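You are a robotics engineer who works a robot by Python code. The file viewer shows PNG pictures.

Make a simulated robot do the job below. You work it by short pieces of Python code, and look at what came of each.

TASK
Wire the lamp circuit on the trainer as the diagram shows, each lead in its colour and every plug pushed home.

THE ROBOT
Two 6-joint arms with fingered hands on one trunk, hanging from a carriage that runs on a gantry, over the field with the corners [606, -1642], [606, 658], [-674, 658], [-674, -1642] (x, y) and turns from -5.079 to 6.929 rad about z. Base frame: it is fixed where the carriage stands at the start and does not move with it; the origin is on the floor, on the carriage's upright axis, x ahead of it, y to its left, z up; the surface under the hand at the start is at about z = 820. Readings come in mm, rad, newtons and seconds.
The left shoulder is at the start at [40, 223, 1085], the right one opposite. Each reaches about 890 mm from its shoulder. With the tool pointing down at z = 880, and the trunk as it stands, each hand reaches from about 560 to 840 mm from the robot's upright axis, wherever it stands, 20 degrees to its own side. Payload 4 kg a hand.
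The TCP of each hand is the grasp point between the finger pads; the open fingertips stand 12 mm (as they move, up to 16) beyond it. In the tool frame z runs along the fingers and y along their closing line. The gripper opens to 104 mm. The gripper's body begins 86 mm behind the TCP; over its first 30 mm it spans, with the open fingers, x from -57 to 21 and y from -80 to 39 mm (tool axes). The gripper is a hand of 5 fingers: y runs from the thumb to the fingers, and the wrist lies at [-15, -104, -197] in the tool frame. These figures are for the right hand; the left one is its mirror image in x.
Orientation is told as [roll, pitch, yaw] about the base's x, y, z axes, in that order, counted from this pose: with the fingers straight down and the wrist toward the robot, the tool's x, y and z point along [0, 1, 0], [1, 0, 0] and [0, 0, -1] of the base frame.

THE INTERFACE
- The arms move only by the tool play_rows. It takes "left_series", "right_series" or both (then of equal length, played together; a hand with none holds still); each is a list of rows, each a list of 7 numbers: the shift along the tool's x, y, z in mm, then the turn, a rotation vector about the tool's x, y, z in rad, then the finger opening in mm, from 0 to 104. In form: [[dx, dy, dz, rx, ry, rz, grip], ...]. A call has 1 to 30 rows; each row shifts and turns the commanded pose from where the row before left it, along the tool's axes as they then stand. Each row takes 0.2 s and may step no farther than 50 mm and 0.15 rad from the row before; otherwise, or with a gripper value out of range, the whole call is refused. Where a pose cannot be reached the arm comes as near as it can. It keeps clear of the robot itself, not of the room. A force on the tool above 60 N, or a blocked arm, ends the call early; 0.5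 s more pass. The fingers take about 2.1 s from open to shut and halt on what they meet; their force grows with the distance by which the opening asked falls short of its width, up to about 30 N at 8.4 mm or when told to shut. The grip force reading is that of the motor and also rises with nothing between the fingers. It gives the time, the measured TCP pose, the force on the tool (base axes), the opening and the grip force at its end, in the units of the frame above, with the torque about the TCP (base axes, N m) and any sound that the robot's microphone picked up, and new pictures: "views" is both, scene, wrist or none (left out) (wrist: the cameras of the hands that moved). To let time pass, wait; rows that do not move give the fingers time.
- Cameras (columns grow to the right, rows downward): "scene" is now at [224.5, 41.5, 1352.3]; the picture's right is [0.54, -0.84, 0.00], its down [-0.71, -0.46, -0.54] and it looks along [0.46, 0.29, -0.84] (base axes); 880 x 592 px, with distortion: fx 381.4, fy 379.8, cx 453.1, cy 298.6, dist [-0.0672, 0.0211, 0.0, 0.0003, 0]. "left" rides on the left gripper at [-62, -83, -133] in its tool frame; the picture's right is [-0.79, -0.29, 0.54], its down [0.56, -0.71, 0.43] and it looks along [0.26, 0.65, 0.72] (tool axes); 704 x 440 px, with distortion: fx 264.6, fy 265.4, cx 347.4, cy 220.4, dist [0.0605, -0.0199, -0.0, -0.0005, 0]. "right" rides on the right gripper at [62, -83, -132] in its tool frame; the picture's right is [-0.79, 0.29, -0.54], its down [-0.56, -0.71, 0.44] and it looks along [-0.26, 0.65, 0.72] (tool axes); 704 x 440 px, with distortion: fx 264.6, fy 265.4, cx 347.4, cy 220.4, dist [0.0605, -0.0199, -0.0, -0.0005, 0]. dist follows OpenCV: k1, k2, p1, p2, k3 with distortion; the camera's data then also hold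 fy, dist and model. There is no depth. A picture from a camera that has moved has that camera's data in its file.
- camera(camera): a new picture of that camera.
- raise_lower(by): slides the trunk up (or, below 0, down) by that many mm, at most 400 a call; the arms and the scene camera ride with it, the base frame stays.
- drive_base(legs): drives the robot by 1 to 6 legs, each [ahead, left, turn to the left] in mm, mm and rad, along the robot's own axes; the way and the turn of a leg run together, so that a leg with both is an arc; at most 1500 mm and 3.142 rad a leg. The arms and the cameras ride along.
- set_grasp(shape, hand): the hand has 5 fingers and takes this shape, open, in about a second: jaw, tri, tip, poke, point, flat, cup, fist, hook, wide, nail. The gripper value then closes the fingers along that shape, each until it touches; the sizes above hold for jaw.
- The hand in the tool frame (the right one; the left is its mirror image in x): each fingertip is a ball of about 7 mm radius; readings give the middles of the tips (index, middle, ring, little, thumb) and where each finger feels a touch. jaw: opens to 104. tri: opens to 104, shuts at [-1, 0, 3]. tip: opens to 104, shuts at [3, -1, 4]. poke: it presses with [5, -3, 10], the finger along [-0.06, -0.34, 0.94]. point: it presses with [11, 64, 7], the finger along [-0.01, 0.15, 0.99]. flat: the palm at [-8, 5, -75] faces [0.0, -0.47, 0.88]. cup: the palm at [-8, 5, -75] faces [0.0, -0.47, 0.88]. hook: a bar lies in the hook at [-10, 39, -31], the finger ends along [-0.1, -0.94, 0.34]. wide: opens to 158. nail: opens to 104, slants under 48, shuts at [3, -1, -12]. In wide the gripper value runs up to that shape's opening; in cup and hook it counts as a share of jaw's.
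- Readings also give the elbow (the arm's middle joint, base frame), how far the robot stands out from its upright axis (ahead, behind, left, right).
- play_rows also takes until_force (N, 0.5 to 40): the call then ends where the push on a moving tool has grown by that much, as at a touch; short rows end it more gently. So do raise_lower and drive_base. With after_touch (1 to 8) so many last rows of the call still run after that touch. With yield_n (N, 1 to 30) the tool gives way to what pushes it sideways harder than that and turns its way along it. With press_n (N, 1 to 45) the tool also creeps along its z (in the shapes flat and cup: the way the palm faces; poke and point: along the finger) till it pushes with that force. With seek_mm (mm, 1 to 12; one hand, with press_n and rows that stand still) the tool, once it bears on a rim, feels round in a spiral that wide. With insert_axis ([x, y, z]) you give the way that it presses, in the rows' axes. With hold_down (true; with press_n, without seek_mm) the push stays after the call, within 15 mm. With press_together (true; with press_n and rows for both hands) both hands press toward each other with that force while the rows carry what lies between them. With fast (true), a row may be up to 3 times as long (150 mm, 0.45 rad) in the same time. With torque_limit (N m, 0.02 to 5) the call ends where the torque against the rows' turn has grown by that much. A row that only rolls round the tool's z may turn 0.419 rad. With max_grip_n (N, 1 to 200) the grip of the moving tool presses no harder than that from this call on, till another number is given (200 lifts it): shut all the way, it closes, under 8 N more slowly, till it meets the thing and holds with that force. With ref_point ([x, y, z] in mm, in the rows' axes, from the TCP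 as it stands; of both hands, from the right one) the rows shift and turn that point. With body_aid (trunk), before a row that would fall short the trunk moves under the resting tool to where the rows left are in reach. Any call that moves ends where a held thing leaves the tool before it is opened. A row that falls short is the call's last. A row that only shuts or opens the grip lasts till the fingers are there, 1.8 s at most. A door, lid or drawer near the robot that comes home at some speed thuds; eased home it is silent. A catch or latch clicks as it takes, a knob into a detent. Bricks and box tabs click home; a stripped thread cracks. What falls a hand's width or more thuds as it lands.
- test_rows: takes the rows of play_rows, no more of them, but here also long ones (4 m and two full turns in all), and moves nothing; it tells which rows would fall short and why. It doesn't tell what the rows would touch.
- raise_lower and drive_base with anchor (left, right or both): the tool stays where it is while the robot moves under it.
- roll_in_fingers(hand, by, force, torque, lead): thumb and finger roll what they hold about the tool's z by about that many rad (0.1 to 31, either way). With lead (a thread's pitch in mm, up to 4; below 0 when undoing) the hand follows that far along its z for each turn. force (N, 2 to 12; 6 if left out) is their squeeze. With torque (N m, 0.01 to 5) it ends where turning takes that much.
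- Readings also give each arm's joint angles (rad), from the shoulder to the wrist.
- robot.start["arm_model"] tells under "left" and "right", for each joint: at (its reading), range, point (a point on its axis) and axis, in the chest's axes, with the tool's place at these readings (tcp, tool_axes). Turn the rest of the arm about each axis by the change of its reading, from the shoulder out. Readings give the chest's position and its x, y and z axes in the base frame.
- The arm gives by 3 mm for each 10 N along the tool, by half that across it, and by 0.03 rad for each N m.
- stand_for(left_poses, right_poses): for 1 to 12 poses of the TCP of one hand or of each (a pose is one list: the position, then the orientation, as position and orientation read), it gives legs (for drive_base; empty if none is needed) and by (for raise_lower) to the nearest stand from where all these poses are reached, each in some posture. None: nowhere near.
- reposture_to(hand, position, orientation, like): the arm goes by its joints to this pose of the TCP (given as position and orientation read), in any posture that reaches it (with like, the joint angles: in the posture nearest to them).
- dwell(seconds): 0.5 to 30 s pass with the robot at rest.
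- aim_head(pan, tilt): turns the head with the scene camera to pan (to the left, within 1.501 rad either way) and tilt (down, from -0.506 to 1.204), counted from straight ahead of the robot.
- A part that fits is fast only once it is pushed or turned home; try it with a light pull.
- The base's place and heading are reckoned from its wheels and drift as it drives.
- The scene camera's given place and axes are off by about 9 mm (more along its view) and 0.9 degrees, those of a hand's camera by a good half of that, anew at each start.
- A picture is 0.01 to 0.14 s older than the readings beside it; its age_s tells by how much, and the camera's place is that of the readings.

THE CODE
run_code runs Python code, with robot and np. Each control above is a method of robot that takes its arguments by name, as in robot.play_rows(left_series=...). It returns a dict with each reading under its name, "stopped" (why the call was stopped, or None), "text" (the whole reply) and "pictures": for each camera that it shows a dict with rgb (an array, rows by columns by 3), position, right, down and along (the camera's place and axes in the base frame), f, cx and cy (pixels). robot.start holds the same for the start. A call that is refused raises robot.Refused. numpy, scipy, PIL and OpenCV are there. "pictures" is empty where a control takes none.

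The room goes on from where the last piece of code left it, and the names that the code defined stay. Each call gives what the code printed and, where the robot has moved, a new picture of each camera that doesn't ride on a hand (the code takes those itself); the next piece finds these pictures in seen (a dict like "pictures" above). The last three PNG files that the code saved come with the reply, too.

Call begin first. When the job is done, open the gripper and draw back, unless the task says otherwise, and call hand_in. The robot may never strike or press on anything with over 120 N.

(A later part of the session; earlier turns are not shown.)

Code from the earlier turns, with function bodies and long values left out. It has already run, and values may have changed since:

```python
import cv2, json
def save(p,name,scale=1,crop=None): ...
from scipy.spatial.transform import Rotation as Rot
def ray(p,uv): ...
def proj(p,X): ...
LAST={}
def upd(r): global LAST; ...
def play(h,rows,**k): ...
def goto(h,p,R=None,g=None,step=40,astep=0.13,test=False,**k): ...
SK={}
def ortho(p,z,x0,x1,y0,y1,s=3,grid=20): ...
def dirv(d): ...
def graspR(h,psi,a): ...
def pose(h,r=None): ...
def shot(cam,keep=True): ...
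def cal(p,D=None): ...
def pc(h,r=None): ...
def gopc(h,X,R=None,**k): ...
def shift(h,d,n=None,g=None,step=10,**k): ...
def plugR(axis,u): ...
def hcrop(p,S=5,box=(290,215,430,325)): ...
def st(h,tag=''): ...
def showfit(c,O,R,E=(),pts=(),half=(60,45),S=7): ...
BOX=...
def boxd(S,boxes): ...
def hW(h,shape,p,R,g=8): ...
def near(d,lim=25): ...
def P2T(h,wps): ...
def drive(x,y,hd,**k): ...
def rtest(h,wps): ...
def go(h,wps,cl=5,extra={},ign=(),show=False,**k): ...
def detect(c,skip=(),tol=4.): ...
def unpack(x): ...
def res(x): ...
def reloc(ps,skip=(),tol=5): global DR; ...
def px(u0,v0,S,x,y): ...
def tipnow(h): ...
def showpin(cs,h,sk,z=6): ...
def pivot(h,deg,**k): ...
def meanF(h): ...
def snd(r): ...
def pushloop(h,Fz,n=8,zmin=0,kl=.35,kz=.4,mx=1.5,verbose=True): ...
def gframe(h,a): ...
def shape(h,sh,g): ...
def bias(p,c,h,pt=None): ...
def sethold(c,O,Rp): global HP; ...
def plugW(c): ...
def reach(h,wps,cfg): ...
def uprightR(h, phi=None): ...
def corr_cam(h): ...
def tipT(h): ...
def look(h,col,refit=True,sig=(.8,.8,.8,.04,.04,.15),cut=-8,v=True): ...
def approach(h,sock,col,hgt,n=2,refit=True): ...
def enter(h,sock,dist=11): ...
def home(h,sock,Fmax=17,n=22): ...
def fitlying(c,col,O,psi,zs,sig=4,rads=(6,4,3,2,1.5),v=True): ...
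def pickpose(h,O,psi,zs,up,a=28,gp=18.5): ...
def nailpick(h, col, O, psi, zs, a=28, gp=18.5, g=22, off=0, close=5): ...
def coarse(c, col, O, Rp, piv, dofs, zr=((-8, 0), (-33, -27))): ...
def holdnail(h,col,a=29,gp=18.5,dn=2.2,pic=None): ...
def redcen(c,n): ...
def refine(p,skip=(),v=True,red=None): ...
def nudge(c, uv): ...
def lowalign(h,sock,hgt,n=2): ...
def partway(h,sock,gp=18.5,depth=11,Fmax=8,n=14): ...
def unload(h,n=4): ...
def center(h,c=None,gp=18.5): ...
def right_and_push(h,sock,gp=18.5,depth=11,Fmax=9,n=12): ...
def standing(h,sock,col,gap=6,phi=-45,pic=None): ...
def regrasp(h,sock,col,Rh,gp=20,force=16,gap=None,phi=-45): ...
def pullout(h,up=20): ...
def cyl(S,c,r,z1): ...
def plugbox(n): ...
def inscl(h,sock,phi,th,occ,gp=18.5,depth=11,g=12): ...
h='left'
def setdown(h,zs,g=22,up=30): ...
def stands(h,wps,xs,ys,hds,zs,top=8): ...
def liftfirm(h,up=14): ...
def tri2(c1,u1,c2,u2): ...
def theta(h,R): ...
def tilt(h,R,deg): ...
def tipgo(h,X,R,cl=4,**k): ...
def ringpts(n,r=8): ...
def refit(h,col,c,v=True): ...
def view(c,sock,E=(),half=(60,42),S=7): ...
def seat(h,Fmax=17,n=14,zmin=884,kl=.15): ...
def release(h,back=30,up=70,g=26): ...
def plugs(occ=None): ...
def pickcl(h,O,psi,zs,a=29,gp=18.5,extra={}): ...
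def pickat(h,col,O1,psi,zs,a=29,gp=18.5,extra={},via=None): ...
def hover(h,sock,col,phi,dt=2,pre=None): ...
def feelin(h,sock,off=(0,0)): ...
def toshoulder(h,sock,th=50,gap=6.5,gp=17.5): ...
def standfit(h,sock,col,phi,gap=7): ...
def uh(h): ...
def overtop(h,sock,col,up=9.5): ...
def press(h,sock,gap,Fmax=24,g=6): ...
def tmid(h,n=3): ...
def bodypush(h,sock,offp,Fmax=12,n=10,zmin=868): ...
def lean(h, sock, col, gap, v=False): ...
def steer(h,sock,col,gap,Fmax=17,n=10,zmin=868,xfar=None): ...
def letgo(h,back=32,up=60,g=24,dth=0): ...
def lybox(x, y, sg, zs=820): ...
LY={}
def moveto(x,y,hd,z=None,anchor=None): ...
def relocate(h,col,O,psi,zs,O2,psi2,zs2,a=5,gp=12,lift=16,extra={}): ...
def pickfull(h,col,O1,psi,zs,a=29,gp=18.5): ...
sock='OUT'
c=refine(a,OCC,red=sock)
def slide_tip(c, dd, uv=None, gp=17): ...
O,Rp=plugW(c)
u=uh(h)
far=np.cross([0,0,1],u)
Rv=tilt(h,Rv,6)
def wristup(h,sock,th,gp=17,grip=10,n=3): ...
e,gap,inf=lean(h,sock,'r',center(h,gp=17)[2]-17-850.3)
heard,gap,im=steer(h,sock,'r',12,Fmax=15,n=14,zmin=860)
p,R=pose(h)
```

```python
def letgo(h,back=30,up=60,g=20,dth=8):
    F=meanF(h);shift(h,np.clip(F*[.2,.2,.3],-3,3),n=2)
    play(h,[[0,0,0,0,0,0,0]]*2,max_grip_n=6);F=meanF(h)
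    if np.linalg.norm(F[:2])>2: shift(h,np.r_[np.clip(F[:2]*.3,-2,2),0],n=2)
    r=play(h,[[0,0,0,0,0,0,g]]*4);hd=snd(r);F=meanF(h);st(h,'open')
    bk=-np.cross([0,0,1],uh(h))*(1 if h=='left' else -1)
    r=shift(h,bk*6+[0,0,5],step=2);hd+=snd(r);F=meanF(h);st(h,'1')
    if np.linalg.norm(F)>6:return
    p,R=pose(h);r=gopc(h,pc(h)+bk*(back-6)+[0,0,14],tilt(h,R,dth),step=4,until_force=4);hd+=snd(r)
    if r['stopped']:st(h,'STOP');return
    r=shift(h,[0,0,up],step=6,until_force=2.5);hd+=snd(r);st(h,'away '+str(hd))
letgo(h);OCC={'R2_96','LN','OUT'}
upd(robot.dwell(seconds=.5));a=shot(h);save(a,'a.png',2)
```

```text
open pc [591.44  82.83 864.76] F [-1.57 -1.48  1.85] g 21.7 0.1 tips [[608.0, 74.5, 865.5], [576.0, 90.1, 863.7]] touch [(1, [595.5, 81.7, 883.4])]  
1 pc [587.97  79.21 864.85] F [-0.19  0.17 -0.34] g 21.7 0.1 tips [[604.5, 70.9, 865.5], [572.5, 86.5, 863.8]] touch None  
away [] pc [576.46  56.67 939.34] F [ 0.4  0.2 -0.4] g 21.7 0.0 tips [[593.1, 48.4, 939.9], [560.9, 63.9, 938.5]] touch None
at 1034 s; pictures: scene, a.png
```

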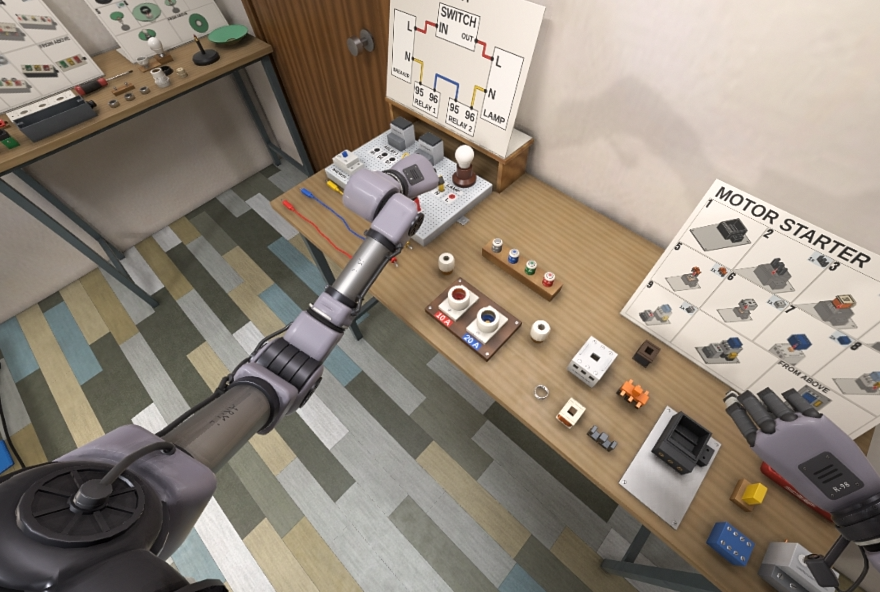

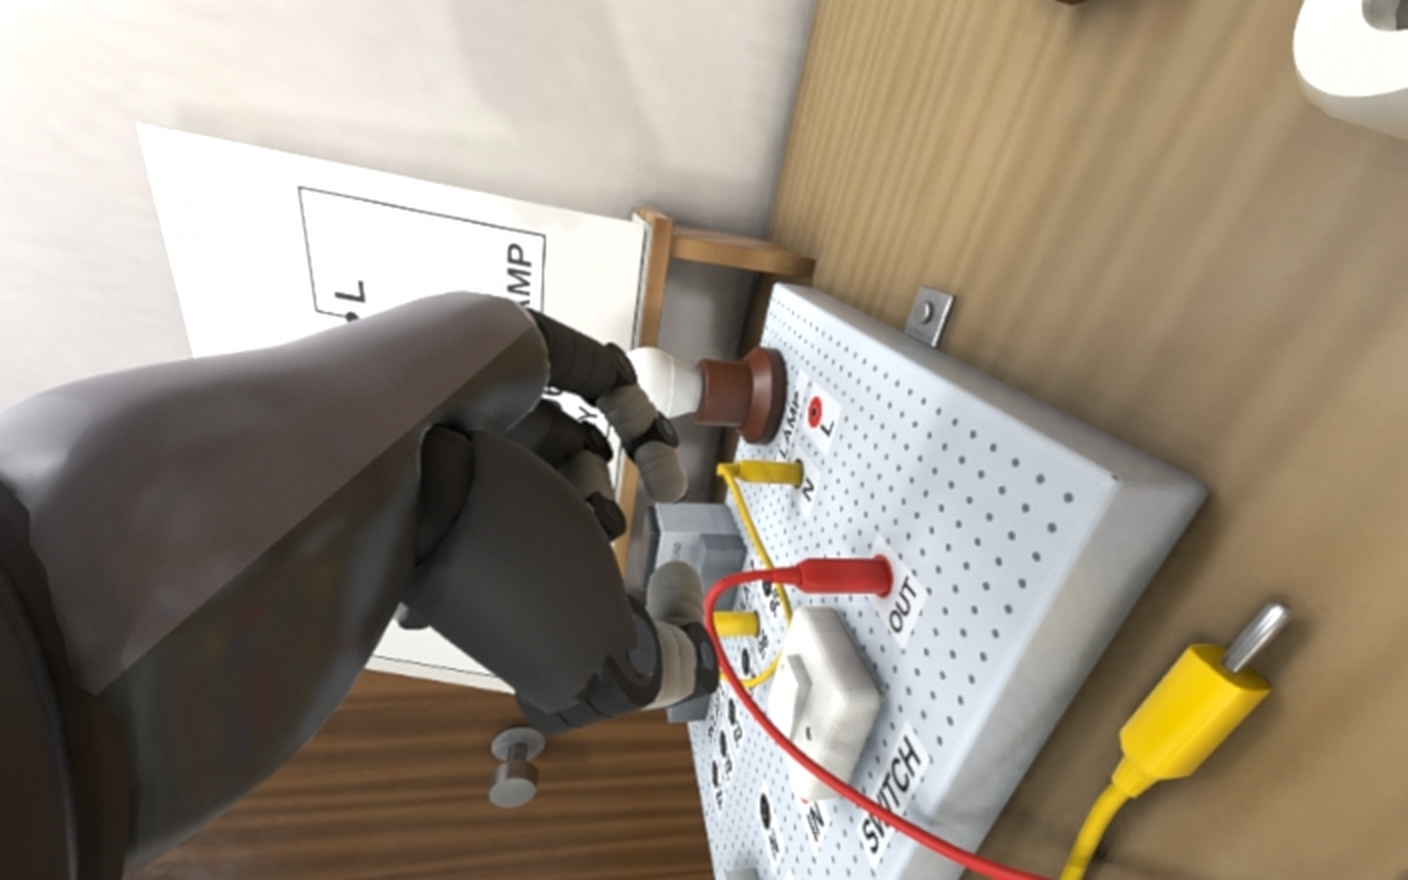

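```python
R=graspR(h,-92,5)
go(h,P2T(h,[((550,40,990),tilt(h,pose(h)[1],20)),((500,110,990),R)]),cl=10,show=True,extra=plugs())
upd(robot.dwell(seconds=.5));a=shot(h);s=shot('scene');c=cal(a);save(a,'a.png',2);save(ortho(c,826,370,620,-80,260,s=4),'o.png')
```

```text
ok  m0.75 e0.000 sv0.46 [ 0.6  0.6  1.5  0.5 -1.3 -0.5] {}
ok  m0.65 e0.000 sv0.33 [ 0.6  0.8  1.4  0.8 -1.4  0. ] {}
at 1037 s; pictures: scene, a.png, o.png
```

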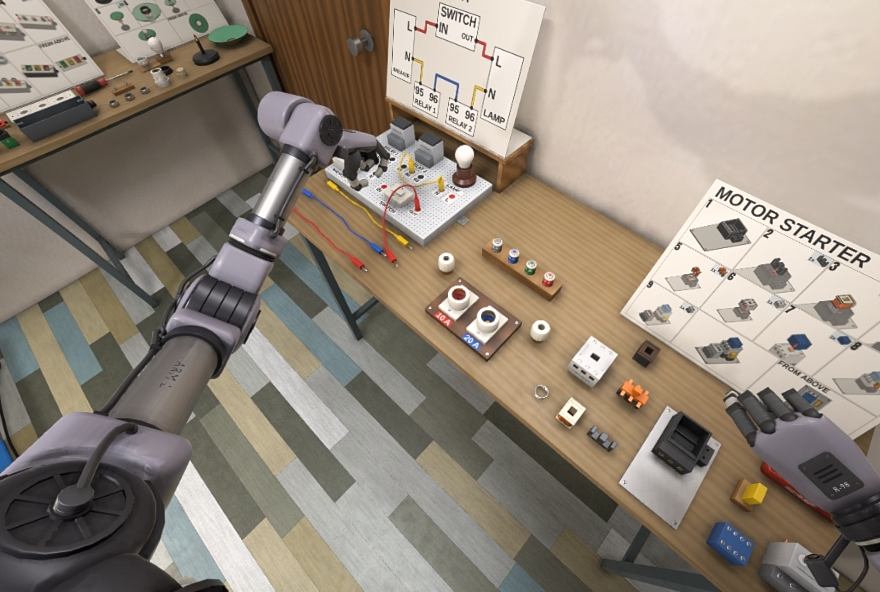

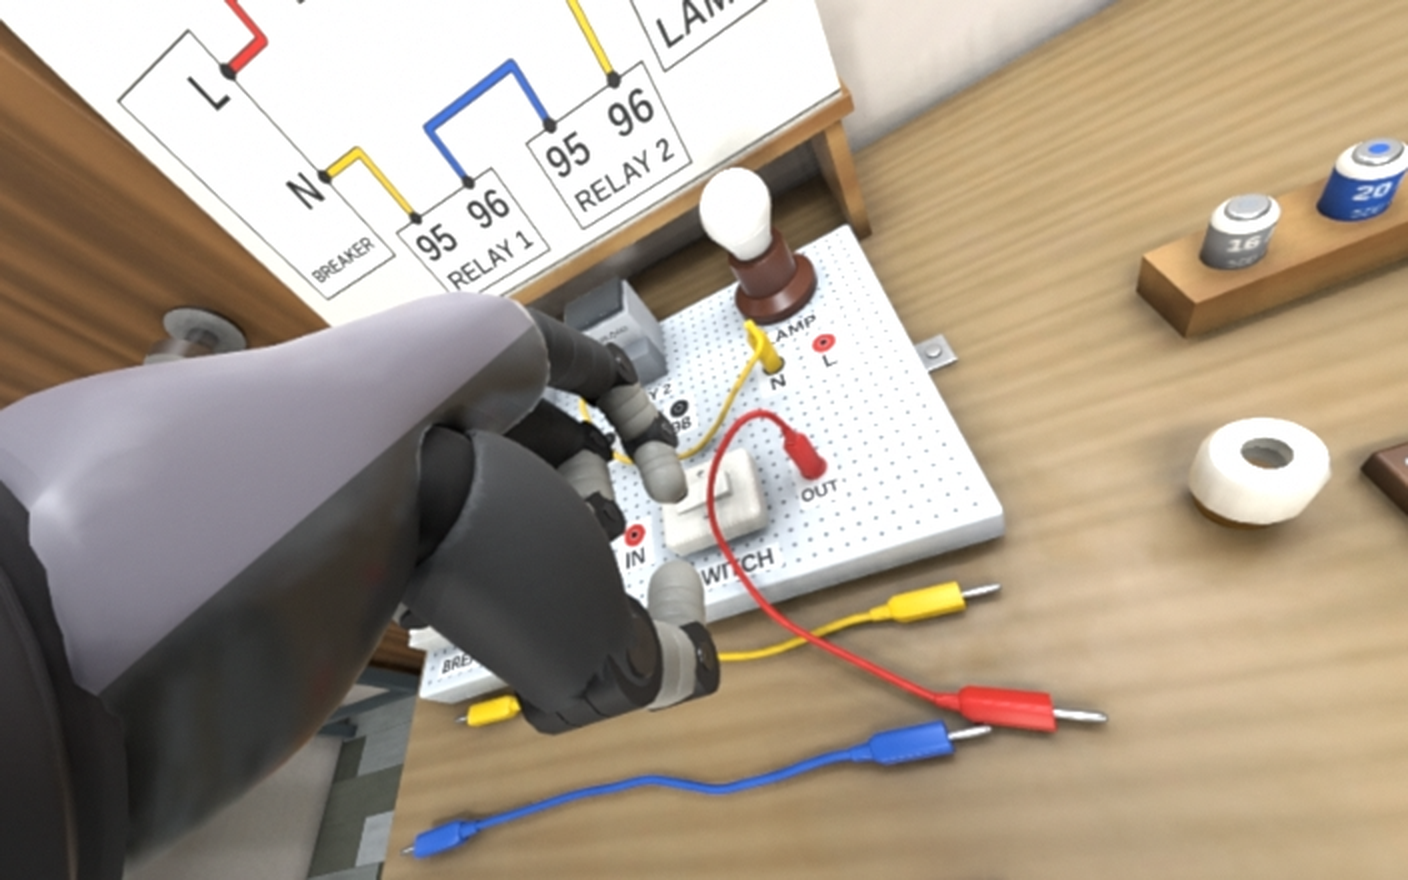

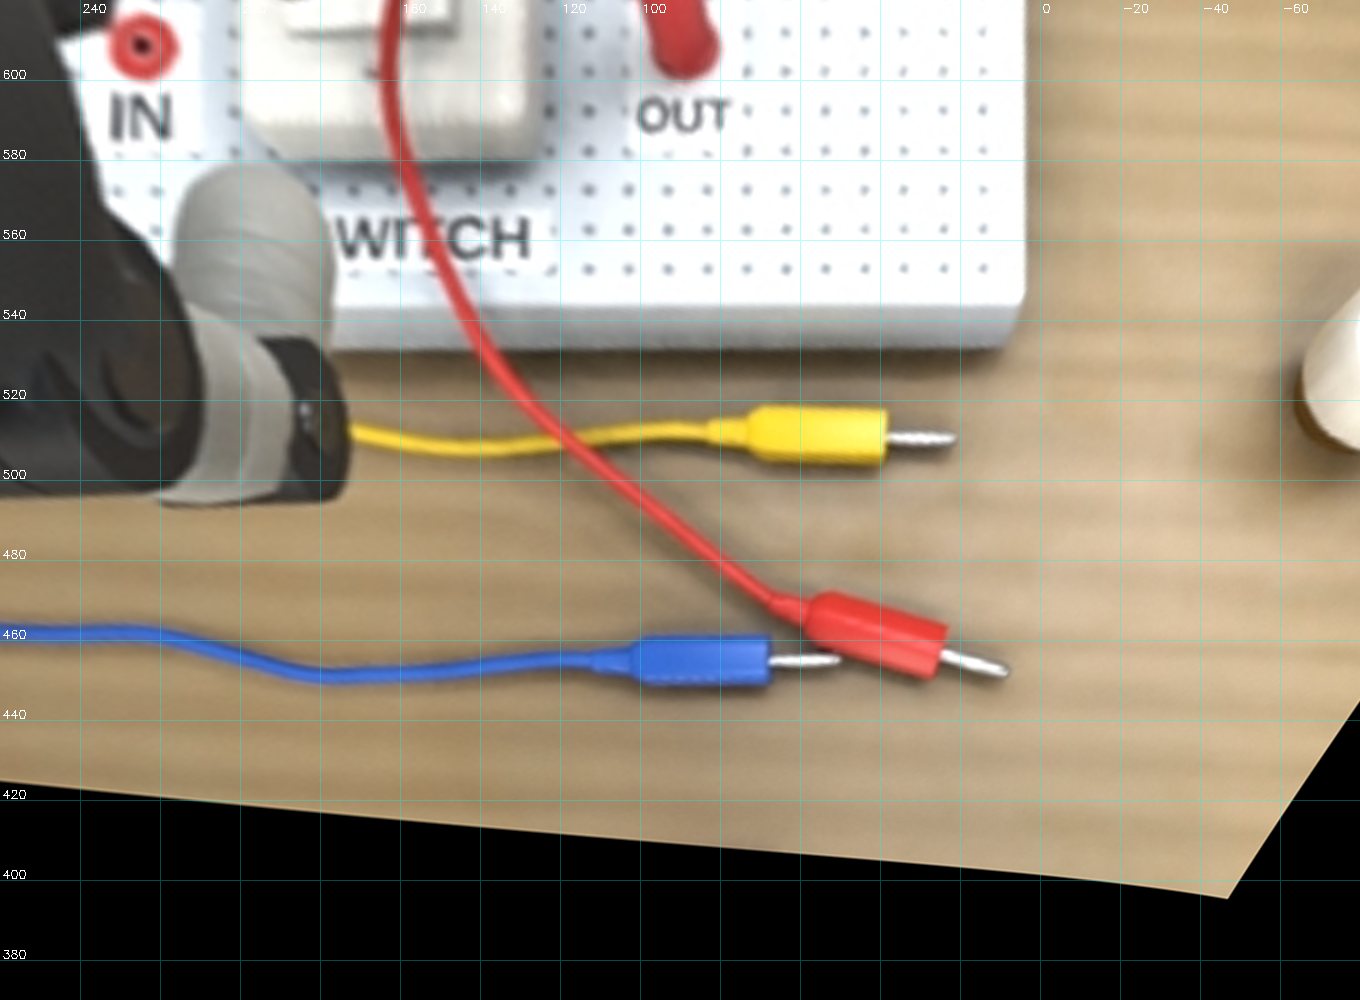

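```python
O1,psi,Rl,E=fitlying(c,'r',[457,25.5,826],-105,820)
print('here',pickcl(h,O1,psi,820,29,extra=LY),[(a_,gp,pickcl(h,O1,psi,820,a_,gp,extra=LY)) for a_ in(0,) for gp in (9,14)])
res_=[]
for x in range(430,500,8):
  for y in range(-50,30,8):
    for ps in (-135,-120,-105,-90,-75,-60):
        O=np.array([x,y,826.]);root=O-dirv(ps)*44;d=np.linalg.norm(root-[593,86,894])
        if d>168:continue
        cl=pickcl(h,O,ps,820,29,extra=LY);m=min([v for k,v in cl.items() if k!='table']+[22])
        if m>=4:res_.append((round(d),m,x,y,ps,cl))
res_.sort(key=lambda t:t[0])
for r_ in res_[:15]:print(r_)
```

```text
lying plug face [456.49  24.8  826.11] psi -106.4 77
here {'y1R': -6, 'bR': -2, 'y1Rp': -1, 'table': 0, 'bRp': 3, 'board': 12, 'r2Rp': 14, 'r2R': 14} [(0, 9, {'table': -1, 'y1Rp': 4, 'y1R': 7, 'bRp': 11, 'r2Rp': 13, 'bR': 14, 'board': 18}), (0, 14, {'table': -1, 'y1R': 2, 'y1Rp': 3, 'bRp': 6, 'r2Rp': 12, 'bR': 14, 'board': 16, 'r2R': 20})]
(148, 4, 446, 6, -120, {'table': 0, 'bR': 4, 'y1R': 6, 'bRp': 8, 'y1Rp': 10, 'r2Rp': 14, 'board': 20, 'r2R': 21})
(151, 4, 446, -2, -120, {'table': 0, 'bR': 4, 'y1R': 6, 'bRp': 8, 'y1Rp': 11, 'r2Rp': 18, 'board': 21})
(151, 4, 462, -18, -105, {'table': 0, 'y1R': 4, 'bR': 5, 'bRp': 6, 'y1Rp': 7, 'board': 9})
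(154, 4, 430, 14, -135, {'table': 0, 'bR': 4, 'y1R': 5, 'bRp': 5, 'r2Rp': 6, 'r2R': 8, 'y1Rp': 17, 'board': 19})
(154, 6, 446, -10, -120, {'table': 0, 'bR': 6, 'y1R': 6, 'bRp': 9, 'y1Rp': 10, 'board': 21})
(154, 6, 462, -26, -105, {'table': 0, 'y1R': 6, 'bRp': 6, 'y1Rp': 8, 'bR': 11, 'board': 13})
(156, 5, 430, 6, -135, {'table': 0, 'y1R': 5, 'bRp': 5, 'bR': 6, 'r2Rp': 6, 'r2R': 14, 'y1Rp': 15, 'board': 19})
(157, 6, 446, -18, -120, {'table': 0, 'y1R': 6, 'bRp': 9, 'y1Rp': 10, 'bR': 10, 'board': 21})
(158, 8, 462, -34, -105, {'table': 0, 'y1Rp': 8, 'y1R': 8, 'bRp': 8, 'board': 17, 'bR': 19})
(158, 8, 478, -42, -90, {'table': 0, 'y1Rp': 8, 'board': 9, 'y1R': 10, 'bRp': 12})
(159, 5, 430, -2, -135, {'table': 0, 'y1R': 5, 'bRp': 8, 'bR': 8, 'r2Rp': 10, 'y1Rp': 14, 'board': 19, 'r2R': 20})
(160, 6, 446, -26, -120, {'table': 0, 'y1R': 6, 'y1Rp': 10, 'bRp': 10, 'bR': 16, 'board': 21})
(160, 5, 494, -50, -75, {'table': 0, 'board': 5, 'y1Rp': 10, 'y1R': 16, 'bRp': 18, 'cap': 18})
(161, 5, 470, -50, -105, {'table': 0, 'y1R': 5, 'y1Rp': 6, 'cap': 12, 'board': 16})
(161, 4, 494, -34, -60, {'table': 0, 'y1Rp': 4, 'board': 4, 'bRp': 5, 'y1R': 15, 'bR': 18})
at 1037 s; pictures: none, as the robot has not moved
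```

```python
relocate(h,'r',O1,psi,820,[459,-22,826],-108,820,a=0,gp=10,lift=12,extra=LY)
O1,psi,im=pickat(h,'r',[458,-22,826],-108,820,extra=LY);print(pickcl(h,O1,psi,820,extra=LY));a=shot(h)
save(np.hstack([im,cv2.resize(np.asarray(a['rgb']),(1008,630))]),'a.png')
```

```text
lying plug face [458.47  27.22 826.06] psi -107.4 51
lying plug face [458.47  27.17 826.01] psi -107.5 53
down pc [461.64  38.17 828.28] F [-0.4  0.4  0.9] g 22.8 0.0 tips [[480.4, 32.3, 828.4], [444.8, 42.0, 828.4]] touch [(4, [446.9, 38.8, 819.5])] stopped in row 12 (left hand): the force on the tool changed by as much as was asked; the commanded pose now lies on the row's line, as far along as the tool got 
closed pc [461.85  35.37 825.88] F [-1.1  -0.47  3.02] g 9.8 5.6 tips [[471.4, 31.2, 825.8], [447.9, 38.7, 826.6]] touch [(0, [467.5, 32.5, 825.8]), (4, [452.8, 37.6, 823.9])]  
lifted pc [460.73  35.86 837.08] F [ 0.    0.22 -0.27] g 8.3 12.2 tips [[470.3, 31.7, 837.0], [449.0, 42.3, 838.4]] touch [(0, [466.3, 34.1, 837.9]), (4, [453.9, 39.9, 838.3])]  
down pc [462.4  -11.31 828.28] F [0.  0.2 0.5] g 8.3 12.3 tips [[471.9, -15.7, 828.1], [451.0, -7.0, 828.7]] touch [(0, [469.1, -14.4, 829.4]), (4, [456.3, -8.7, 828.2])] stopped in row 13 (left hand): the force on the tool changed by as much as was asked; the commanded pose now lies on the row's line, as far along as the tool got 
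open pc [463.   -14.01 828.88] F [0.39 0.2  1.62] g 25.6 0.1 tips [[482.3, -20.3, 829.6], [442.7, -9.4, 828.9]] touch [(4, [445.7, -12.8, 821.0])]  
lying plug face [458.57 -20.86 825.99] psi -109.6 64
{'table': 0, 'y1R': 4, 'y1Rp': 7, 'bRp': 9, 'bR': 9, 'board': 14}
at 1064 s; pictures: scene, a.png
```

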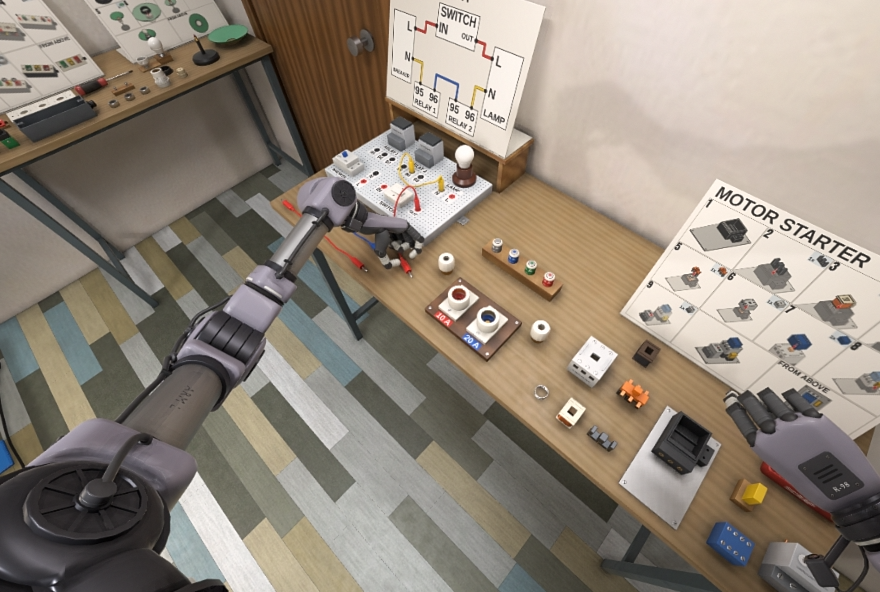

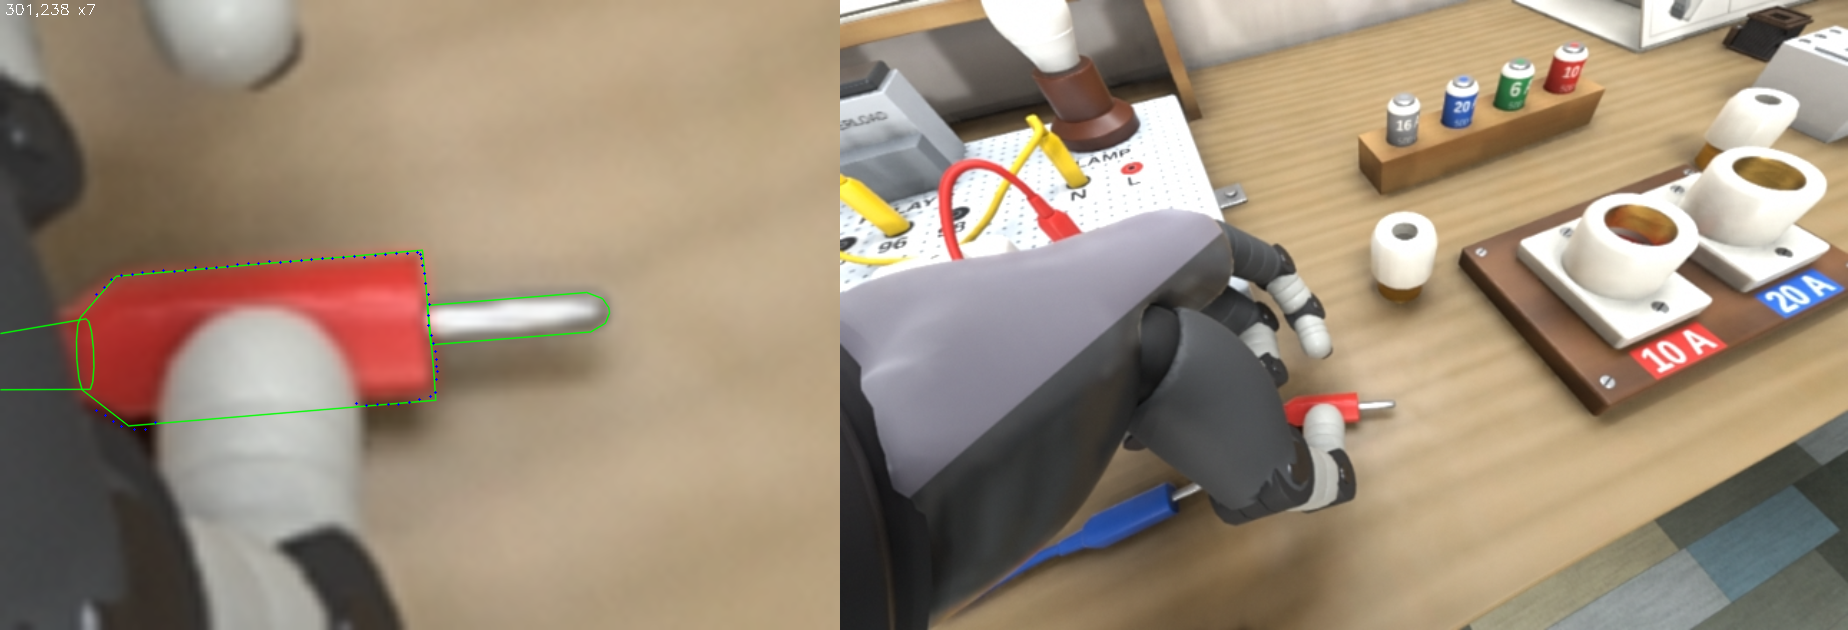

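```python
pickfull(h,'r',O1,psi,820,a=28.5,gp=19.5)
```

```text
lying plug face [458.52 -20.78 825.99] psi -109.9 64
down pc [465.04  -1.04 828.1 ] F [0.2 1.  0.6] g 19.4 2.5 tips [[480.0, -5.9, 829.0], [448.5, 3.9, 828.6]] touch [(4, [455.0, 4.3, 820.7])] stopped in row 9 (left hand): the force on the tool changed by as much as was asked; the commanded pose now lies on the row's line, as far along as the tool got 
closed pc [465.15   0.84 827.81] F [-0.24 -0.05  3.19] g 9.4 5.2 tips [[475.3, -3.1, 827.4], [451.6, 5.4, 829.5]] touch [(0, [471.5, -1.2, 825.7]), (4, [458.3, 4.6, 825.0])]  
lifted pc [465.75  -1.96 839.91] F [-0.5 -0.1 -0.5] g 8.0 2.6 tips [[475.1, -7.1, 839.5], [452.4, 3.3, 840.0]] touch [(0, [471.0, -4.6, 839.5]), (4, [457.7, 0.7, 840.5])]  
firm pc [465.97  -2.14 839.8 ] F [-0.3   0.11 -0.42] g 6.3 13.5 tips [[475.4, -7.0, 839.9], [453.9, 3.9, 839.2]] touch [(0, [471.3, -4.2, 840.0]), (4, [458.8, 1.3, 839.4])]  
fit d [-0.25  0.02  0.32] [ 0.07 -0.05  6.46] sd [0.13 0.15 0.11] [0.66 0.37 2.19] n [95] med 0.13
[456.54 -18.91 837.47] [-0.47 -0.88 -0.01] gp 19.3
at 1075 s; pictures: scene, a.png
```

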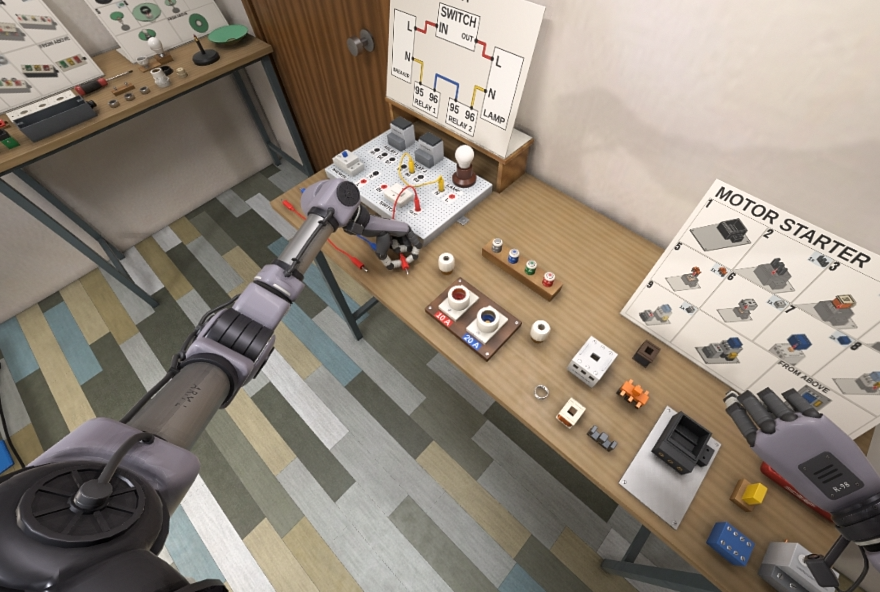

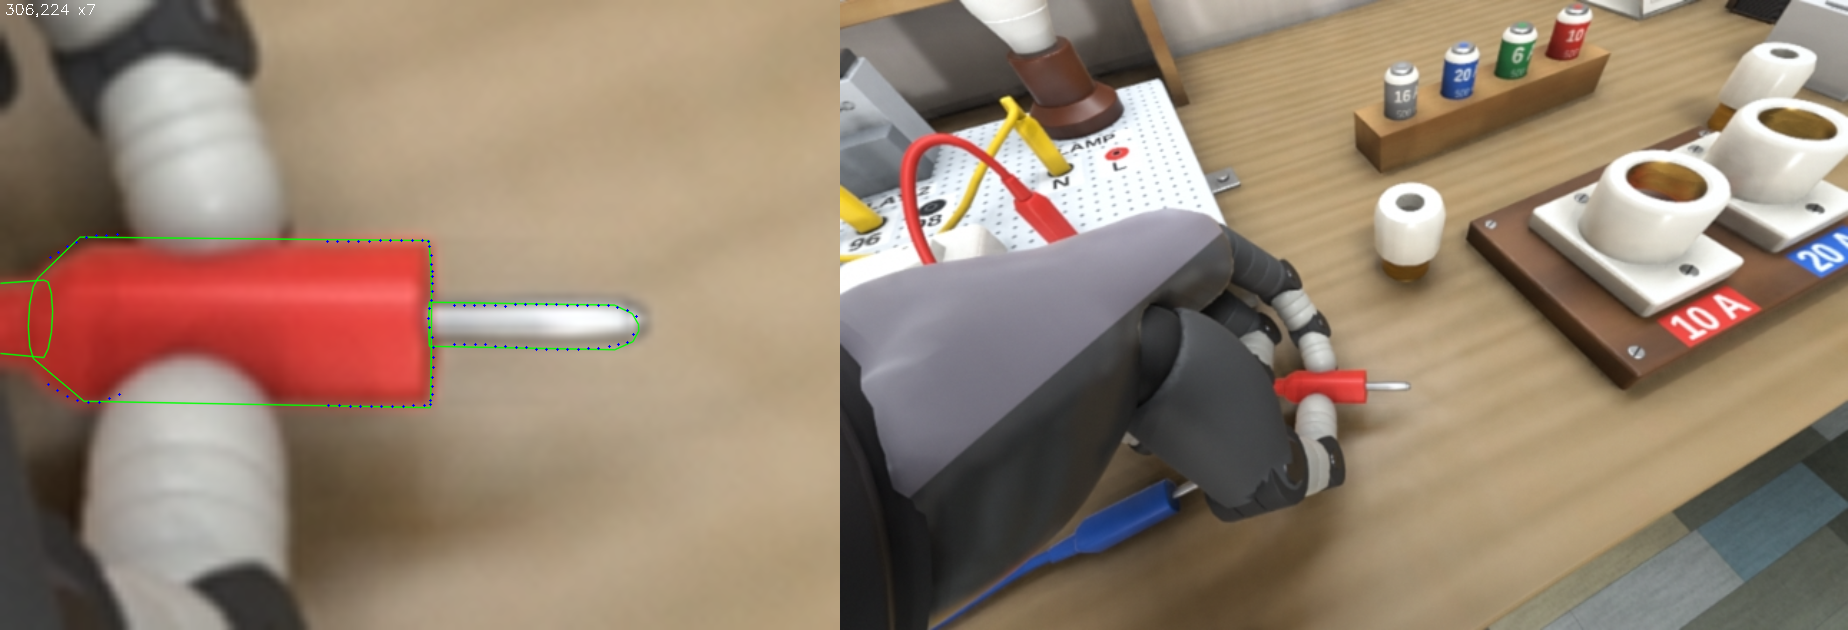

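```python
sock='LL';HP0=HP
def halfR(Ra,Rb,t=.5): return Ra@Rot.from_rotvec(Rot.from_matrix(Ra.T@Rb).as_rotvec()*t).as_matrix()
R0_=pose(h)[1];Rv=tilt(h,uprightR(h,-48),6)
go(h,P2T(h,[((478,0,885),R0_),((550,-10,935),halfR(R0_,Rv,.45)),((640,15,945),Rv)]),cl=8,show=True,step=12,astep=.07,extra=plugs())
def hover(h,sock,col,phi,dt=2,pre=None,hgt=22):
    Rv=tilt(h,uprightR(h,phi),dt);ex=plugs()
    w=[(SK[sock]+d-Rv@tipT(h),Rv) for d in ([np.array(pre,float)] if pre is not None else [])+[np.array([0,0,hgt])]]
    go(h,w,cl=4,step=8,astep=.06,show=True,extra=ex)
    upd(robot.dwell(seconds=.5));a=shot(h);c=refine(a,OCC);O,Rp=plugW(c);t=O+Rp[:,2]*17.8
    print('tip-socket',t-SK[sock],'axis',Rp[:,2],'theta %.1f'%theta(h,pose(h)[1]),'tip px',proj(c,t),'face px',proj(c,O))
    uv=proj(c,O)[0].astype(int)
    save(np.hstack([showfit(c,O,Rp,(),ringpts(sock),(50,35),9),hcrop(a,9,(uv[0]-50,uv[1]-35,uv[0]+50,uv[1]+35))]),'a.png');save(a,'b.png',1.3);return c
c=hover(h,sock,'r',-48,dt=3,pre=(-8,-8,35))
```

```text
ok  m0.59 e0.000 sv0.31 [ 0.5  0.7  1.2  1.2 -1.4 -0.2] {'board': 25}
ok  m0.63 e0.000 sv0.34 [ 0.5  0.6  1.5  0.8 -1.2 -0.4] {}
ok  m0.85 e0.000 sv0.26 [ 0.5  0.4  1.3  0.7 -0.5 -1.2] {}
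ok  m0.84 e0.000 sv0.18 [ 0.7  0.4  1.   1.1 -0.4 -1.7] {}
ok  m0.78 e0.000 sv0.14 [ 0.8  0.5  0.8  1.2 -0.4 -1.9] {'pLN': 14}
left 1 sockets; shift [ 0.38  1.68 -0.26] [-2.   1.   0.4] err 0.03
tip-socket [ 1.86  0.94 20.35] axis [-0.05 -0.03 -1.  ] theta 31.1 tip px [[396.7  270.34]] face px [[366.86 269.82]]
at 1085 s; pictures: scene, a.png, b.png
```

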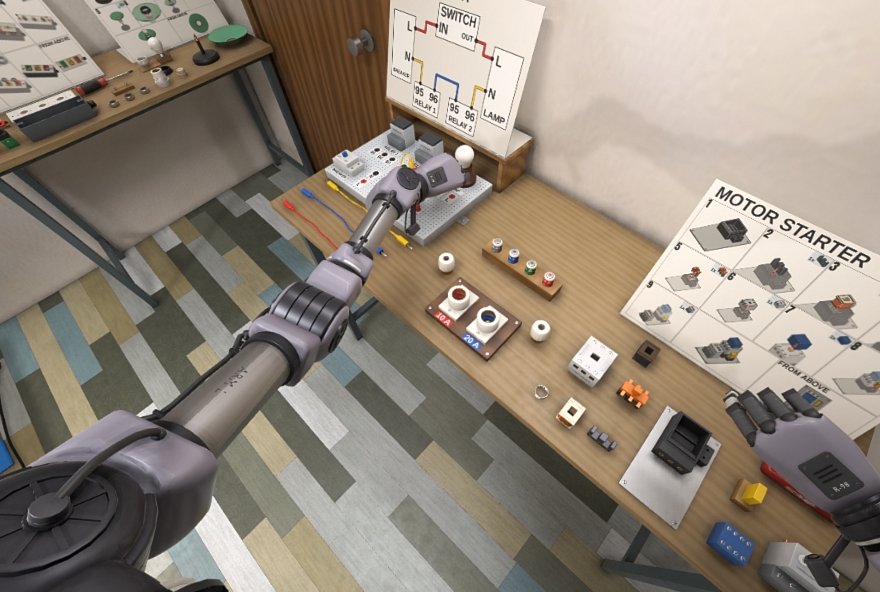

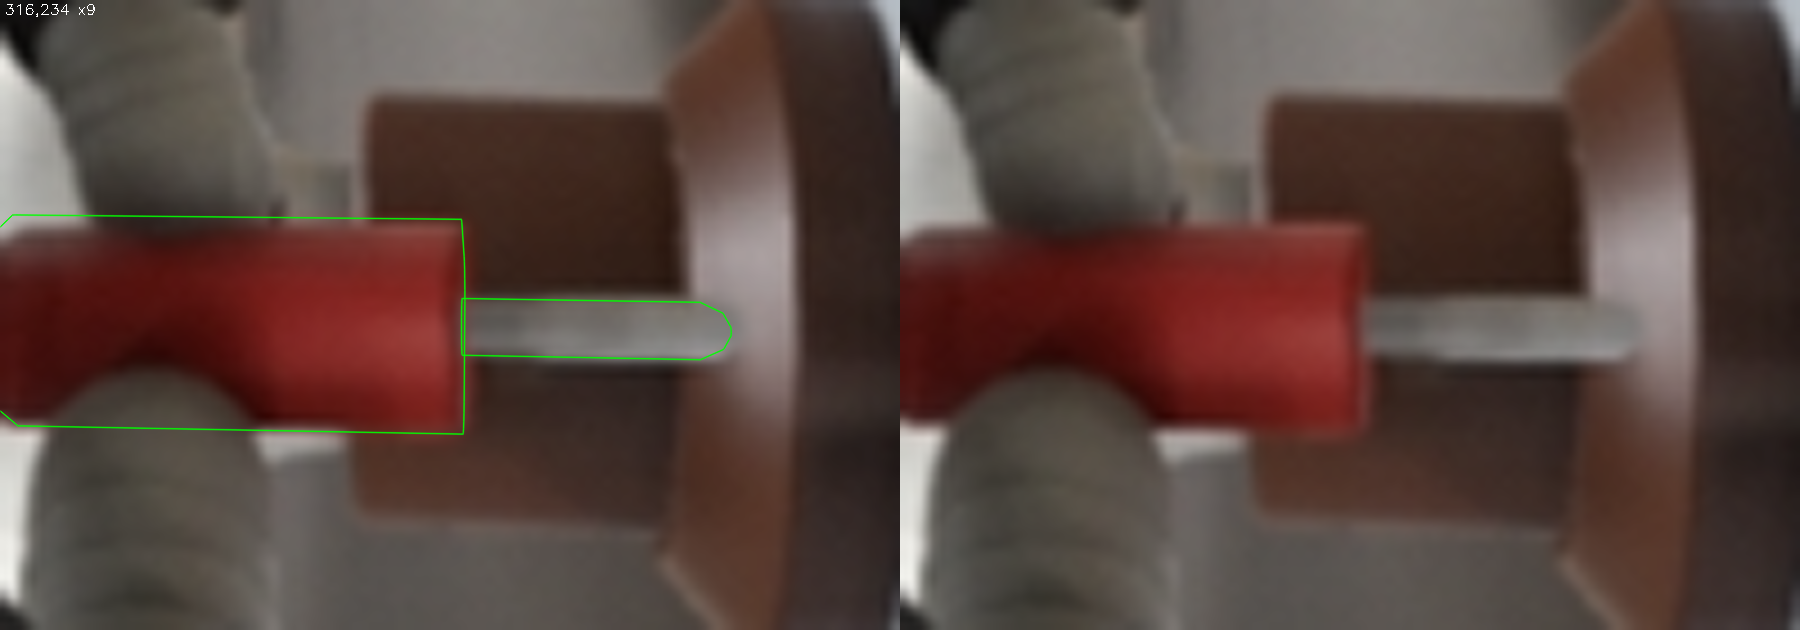

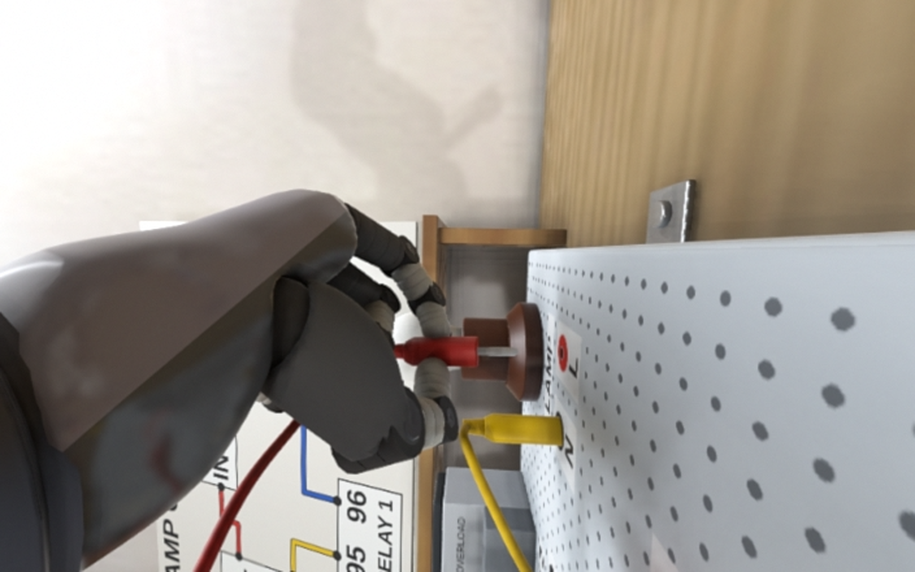

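```python
dz=feelin(h,sock)
```

```text
tip-socket [ 1.86  0.94 20.34]
tip-socket [ 0.38 -2.05 12.13]
tip-socket [ 0.38 -2.05 12.13]
tip-socket [-0.72  0.22  6.49]
tip-socket [-0.62  1.43  2.05]
tip-socket [0.08 0.01 4.48]
 pc [680.83  54.81 887.33] F [ 0.1 -0.6  0.7] g 5.8 18.2 tips [[687.7, 46.8, 887.5], [672.9, 64.9, 888.7]] touch [(0, [685.0, 51.4, 888.4]), (4, [675.5, 61.8, 888.4])] stopped in row 11 (left hand): the force on the tool changed by as much as was asked; the commanded pose now lies on the row's line, as far along as the tool got 
after: tip-socket [ 0.06  0.46 -0.43]
at 1093 s; pictures: scene, a.png
```

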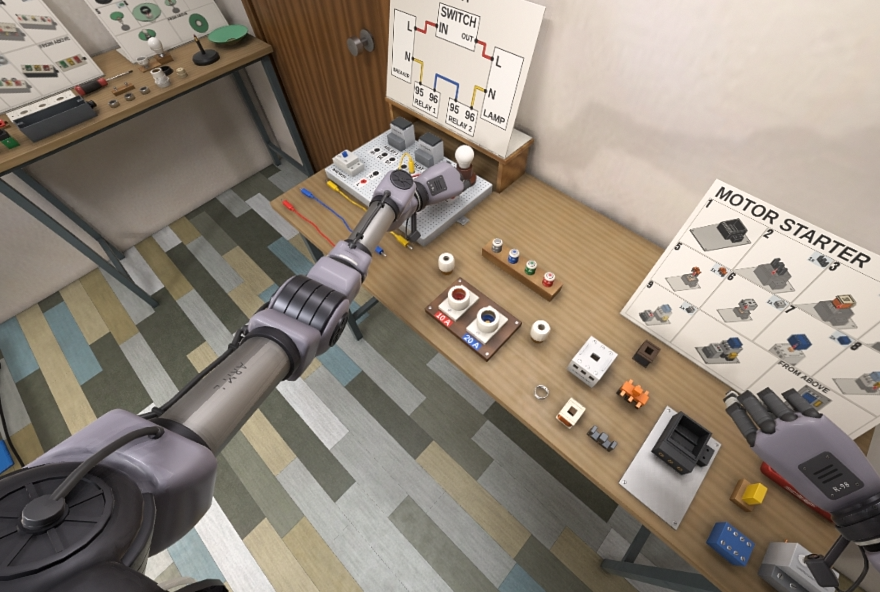

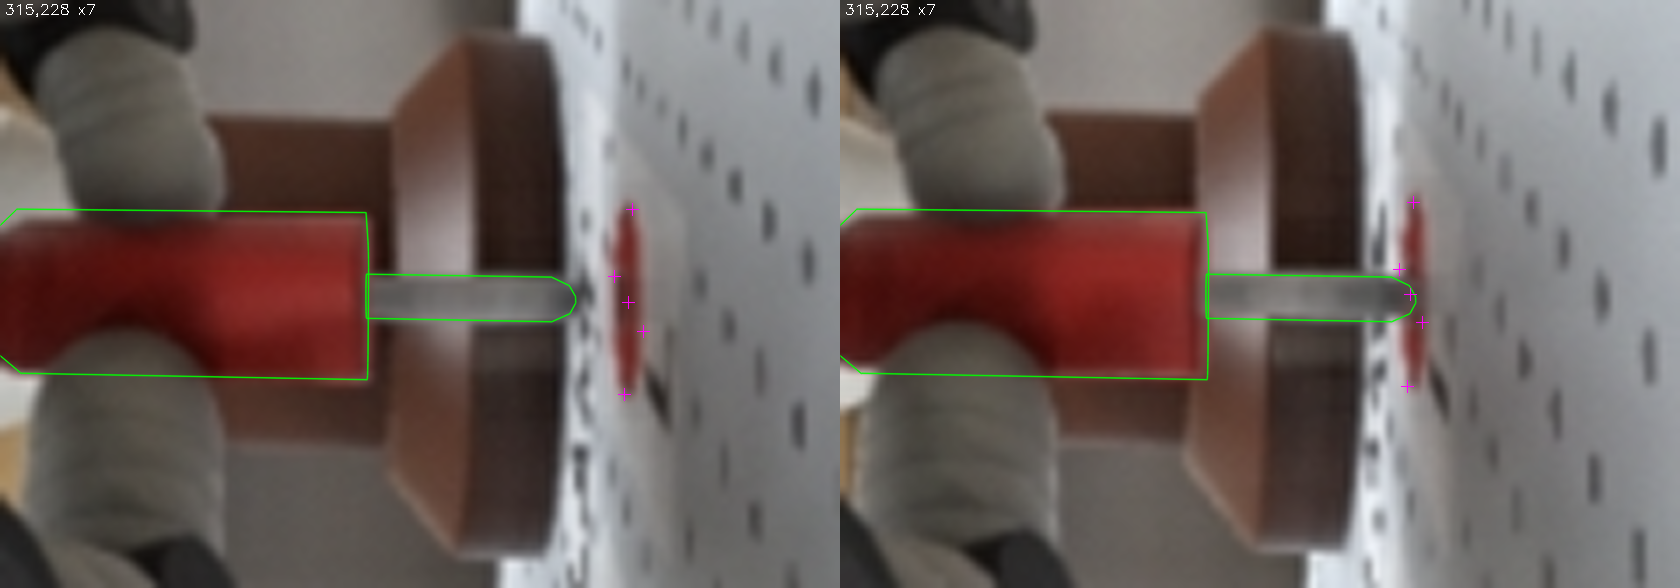

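```python
def retry(h,sock,offs=(1.7,-1.7,3.3,-3.3)):
    c=corr_cam(h);v=SK[sock]-c['position'];v[2]=0;v/=np.linalg.norm(v)
    for o in offs:
        shift(h,np.r_[v[:2]*o*.5,4.5],step=2);upd(robot.dwell(seconds=.5))
        print('--- offset',o);dz=feelin(h,sock,off=v[:2]*o)
        if dz<-2.5:
            return o
    return None
o=retry(h,sock);print(o)
```

```text
--- offset 1.7
tip-socket [ 0.48 -0.63  3.49]
tip-socket [1.68 0.5  5.7 ]
tip-socket [0.93 2.71 3.68]
tip-socket [2.58 0.07 4.88]
 pc [683.45  54.79 881.91] F [0.6 0.6 1.1] g 4.9 18.5 tips [[690.0, 47.4, 881.2], [675.4, 65.7, 882.0]] touch [(0, [687.1, 50.6, 882.2]), (4, [679.1, 60.5, 882.9])] stopped in row 14 (left hand): the force on the tool changed by as much as was asked; the commanded pose now lies on the row's line, as far along as the tool got 
after: tip-socket [ 4.42 -1.43 -4.79]
1.7
at 1101 s; pictures: scene, a.png
```

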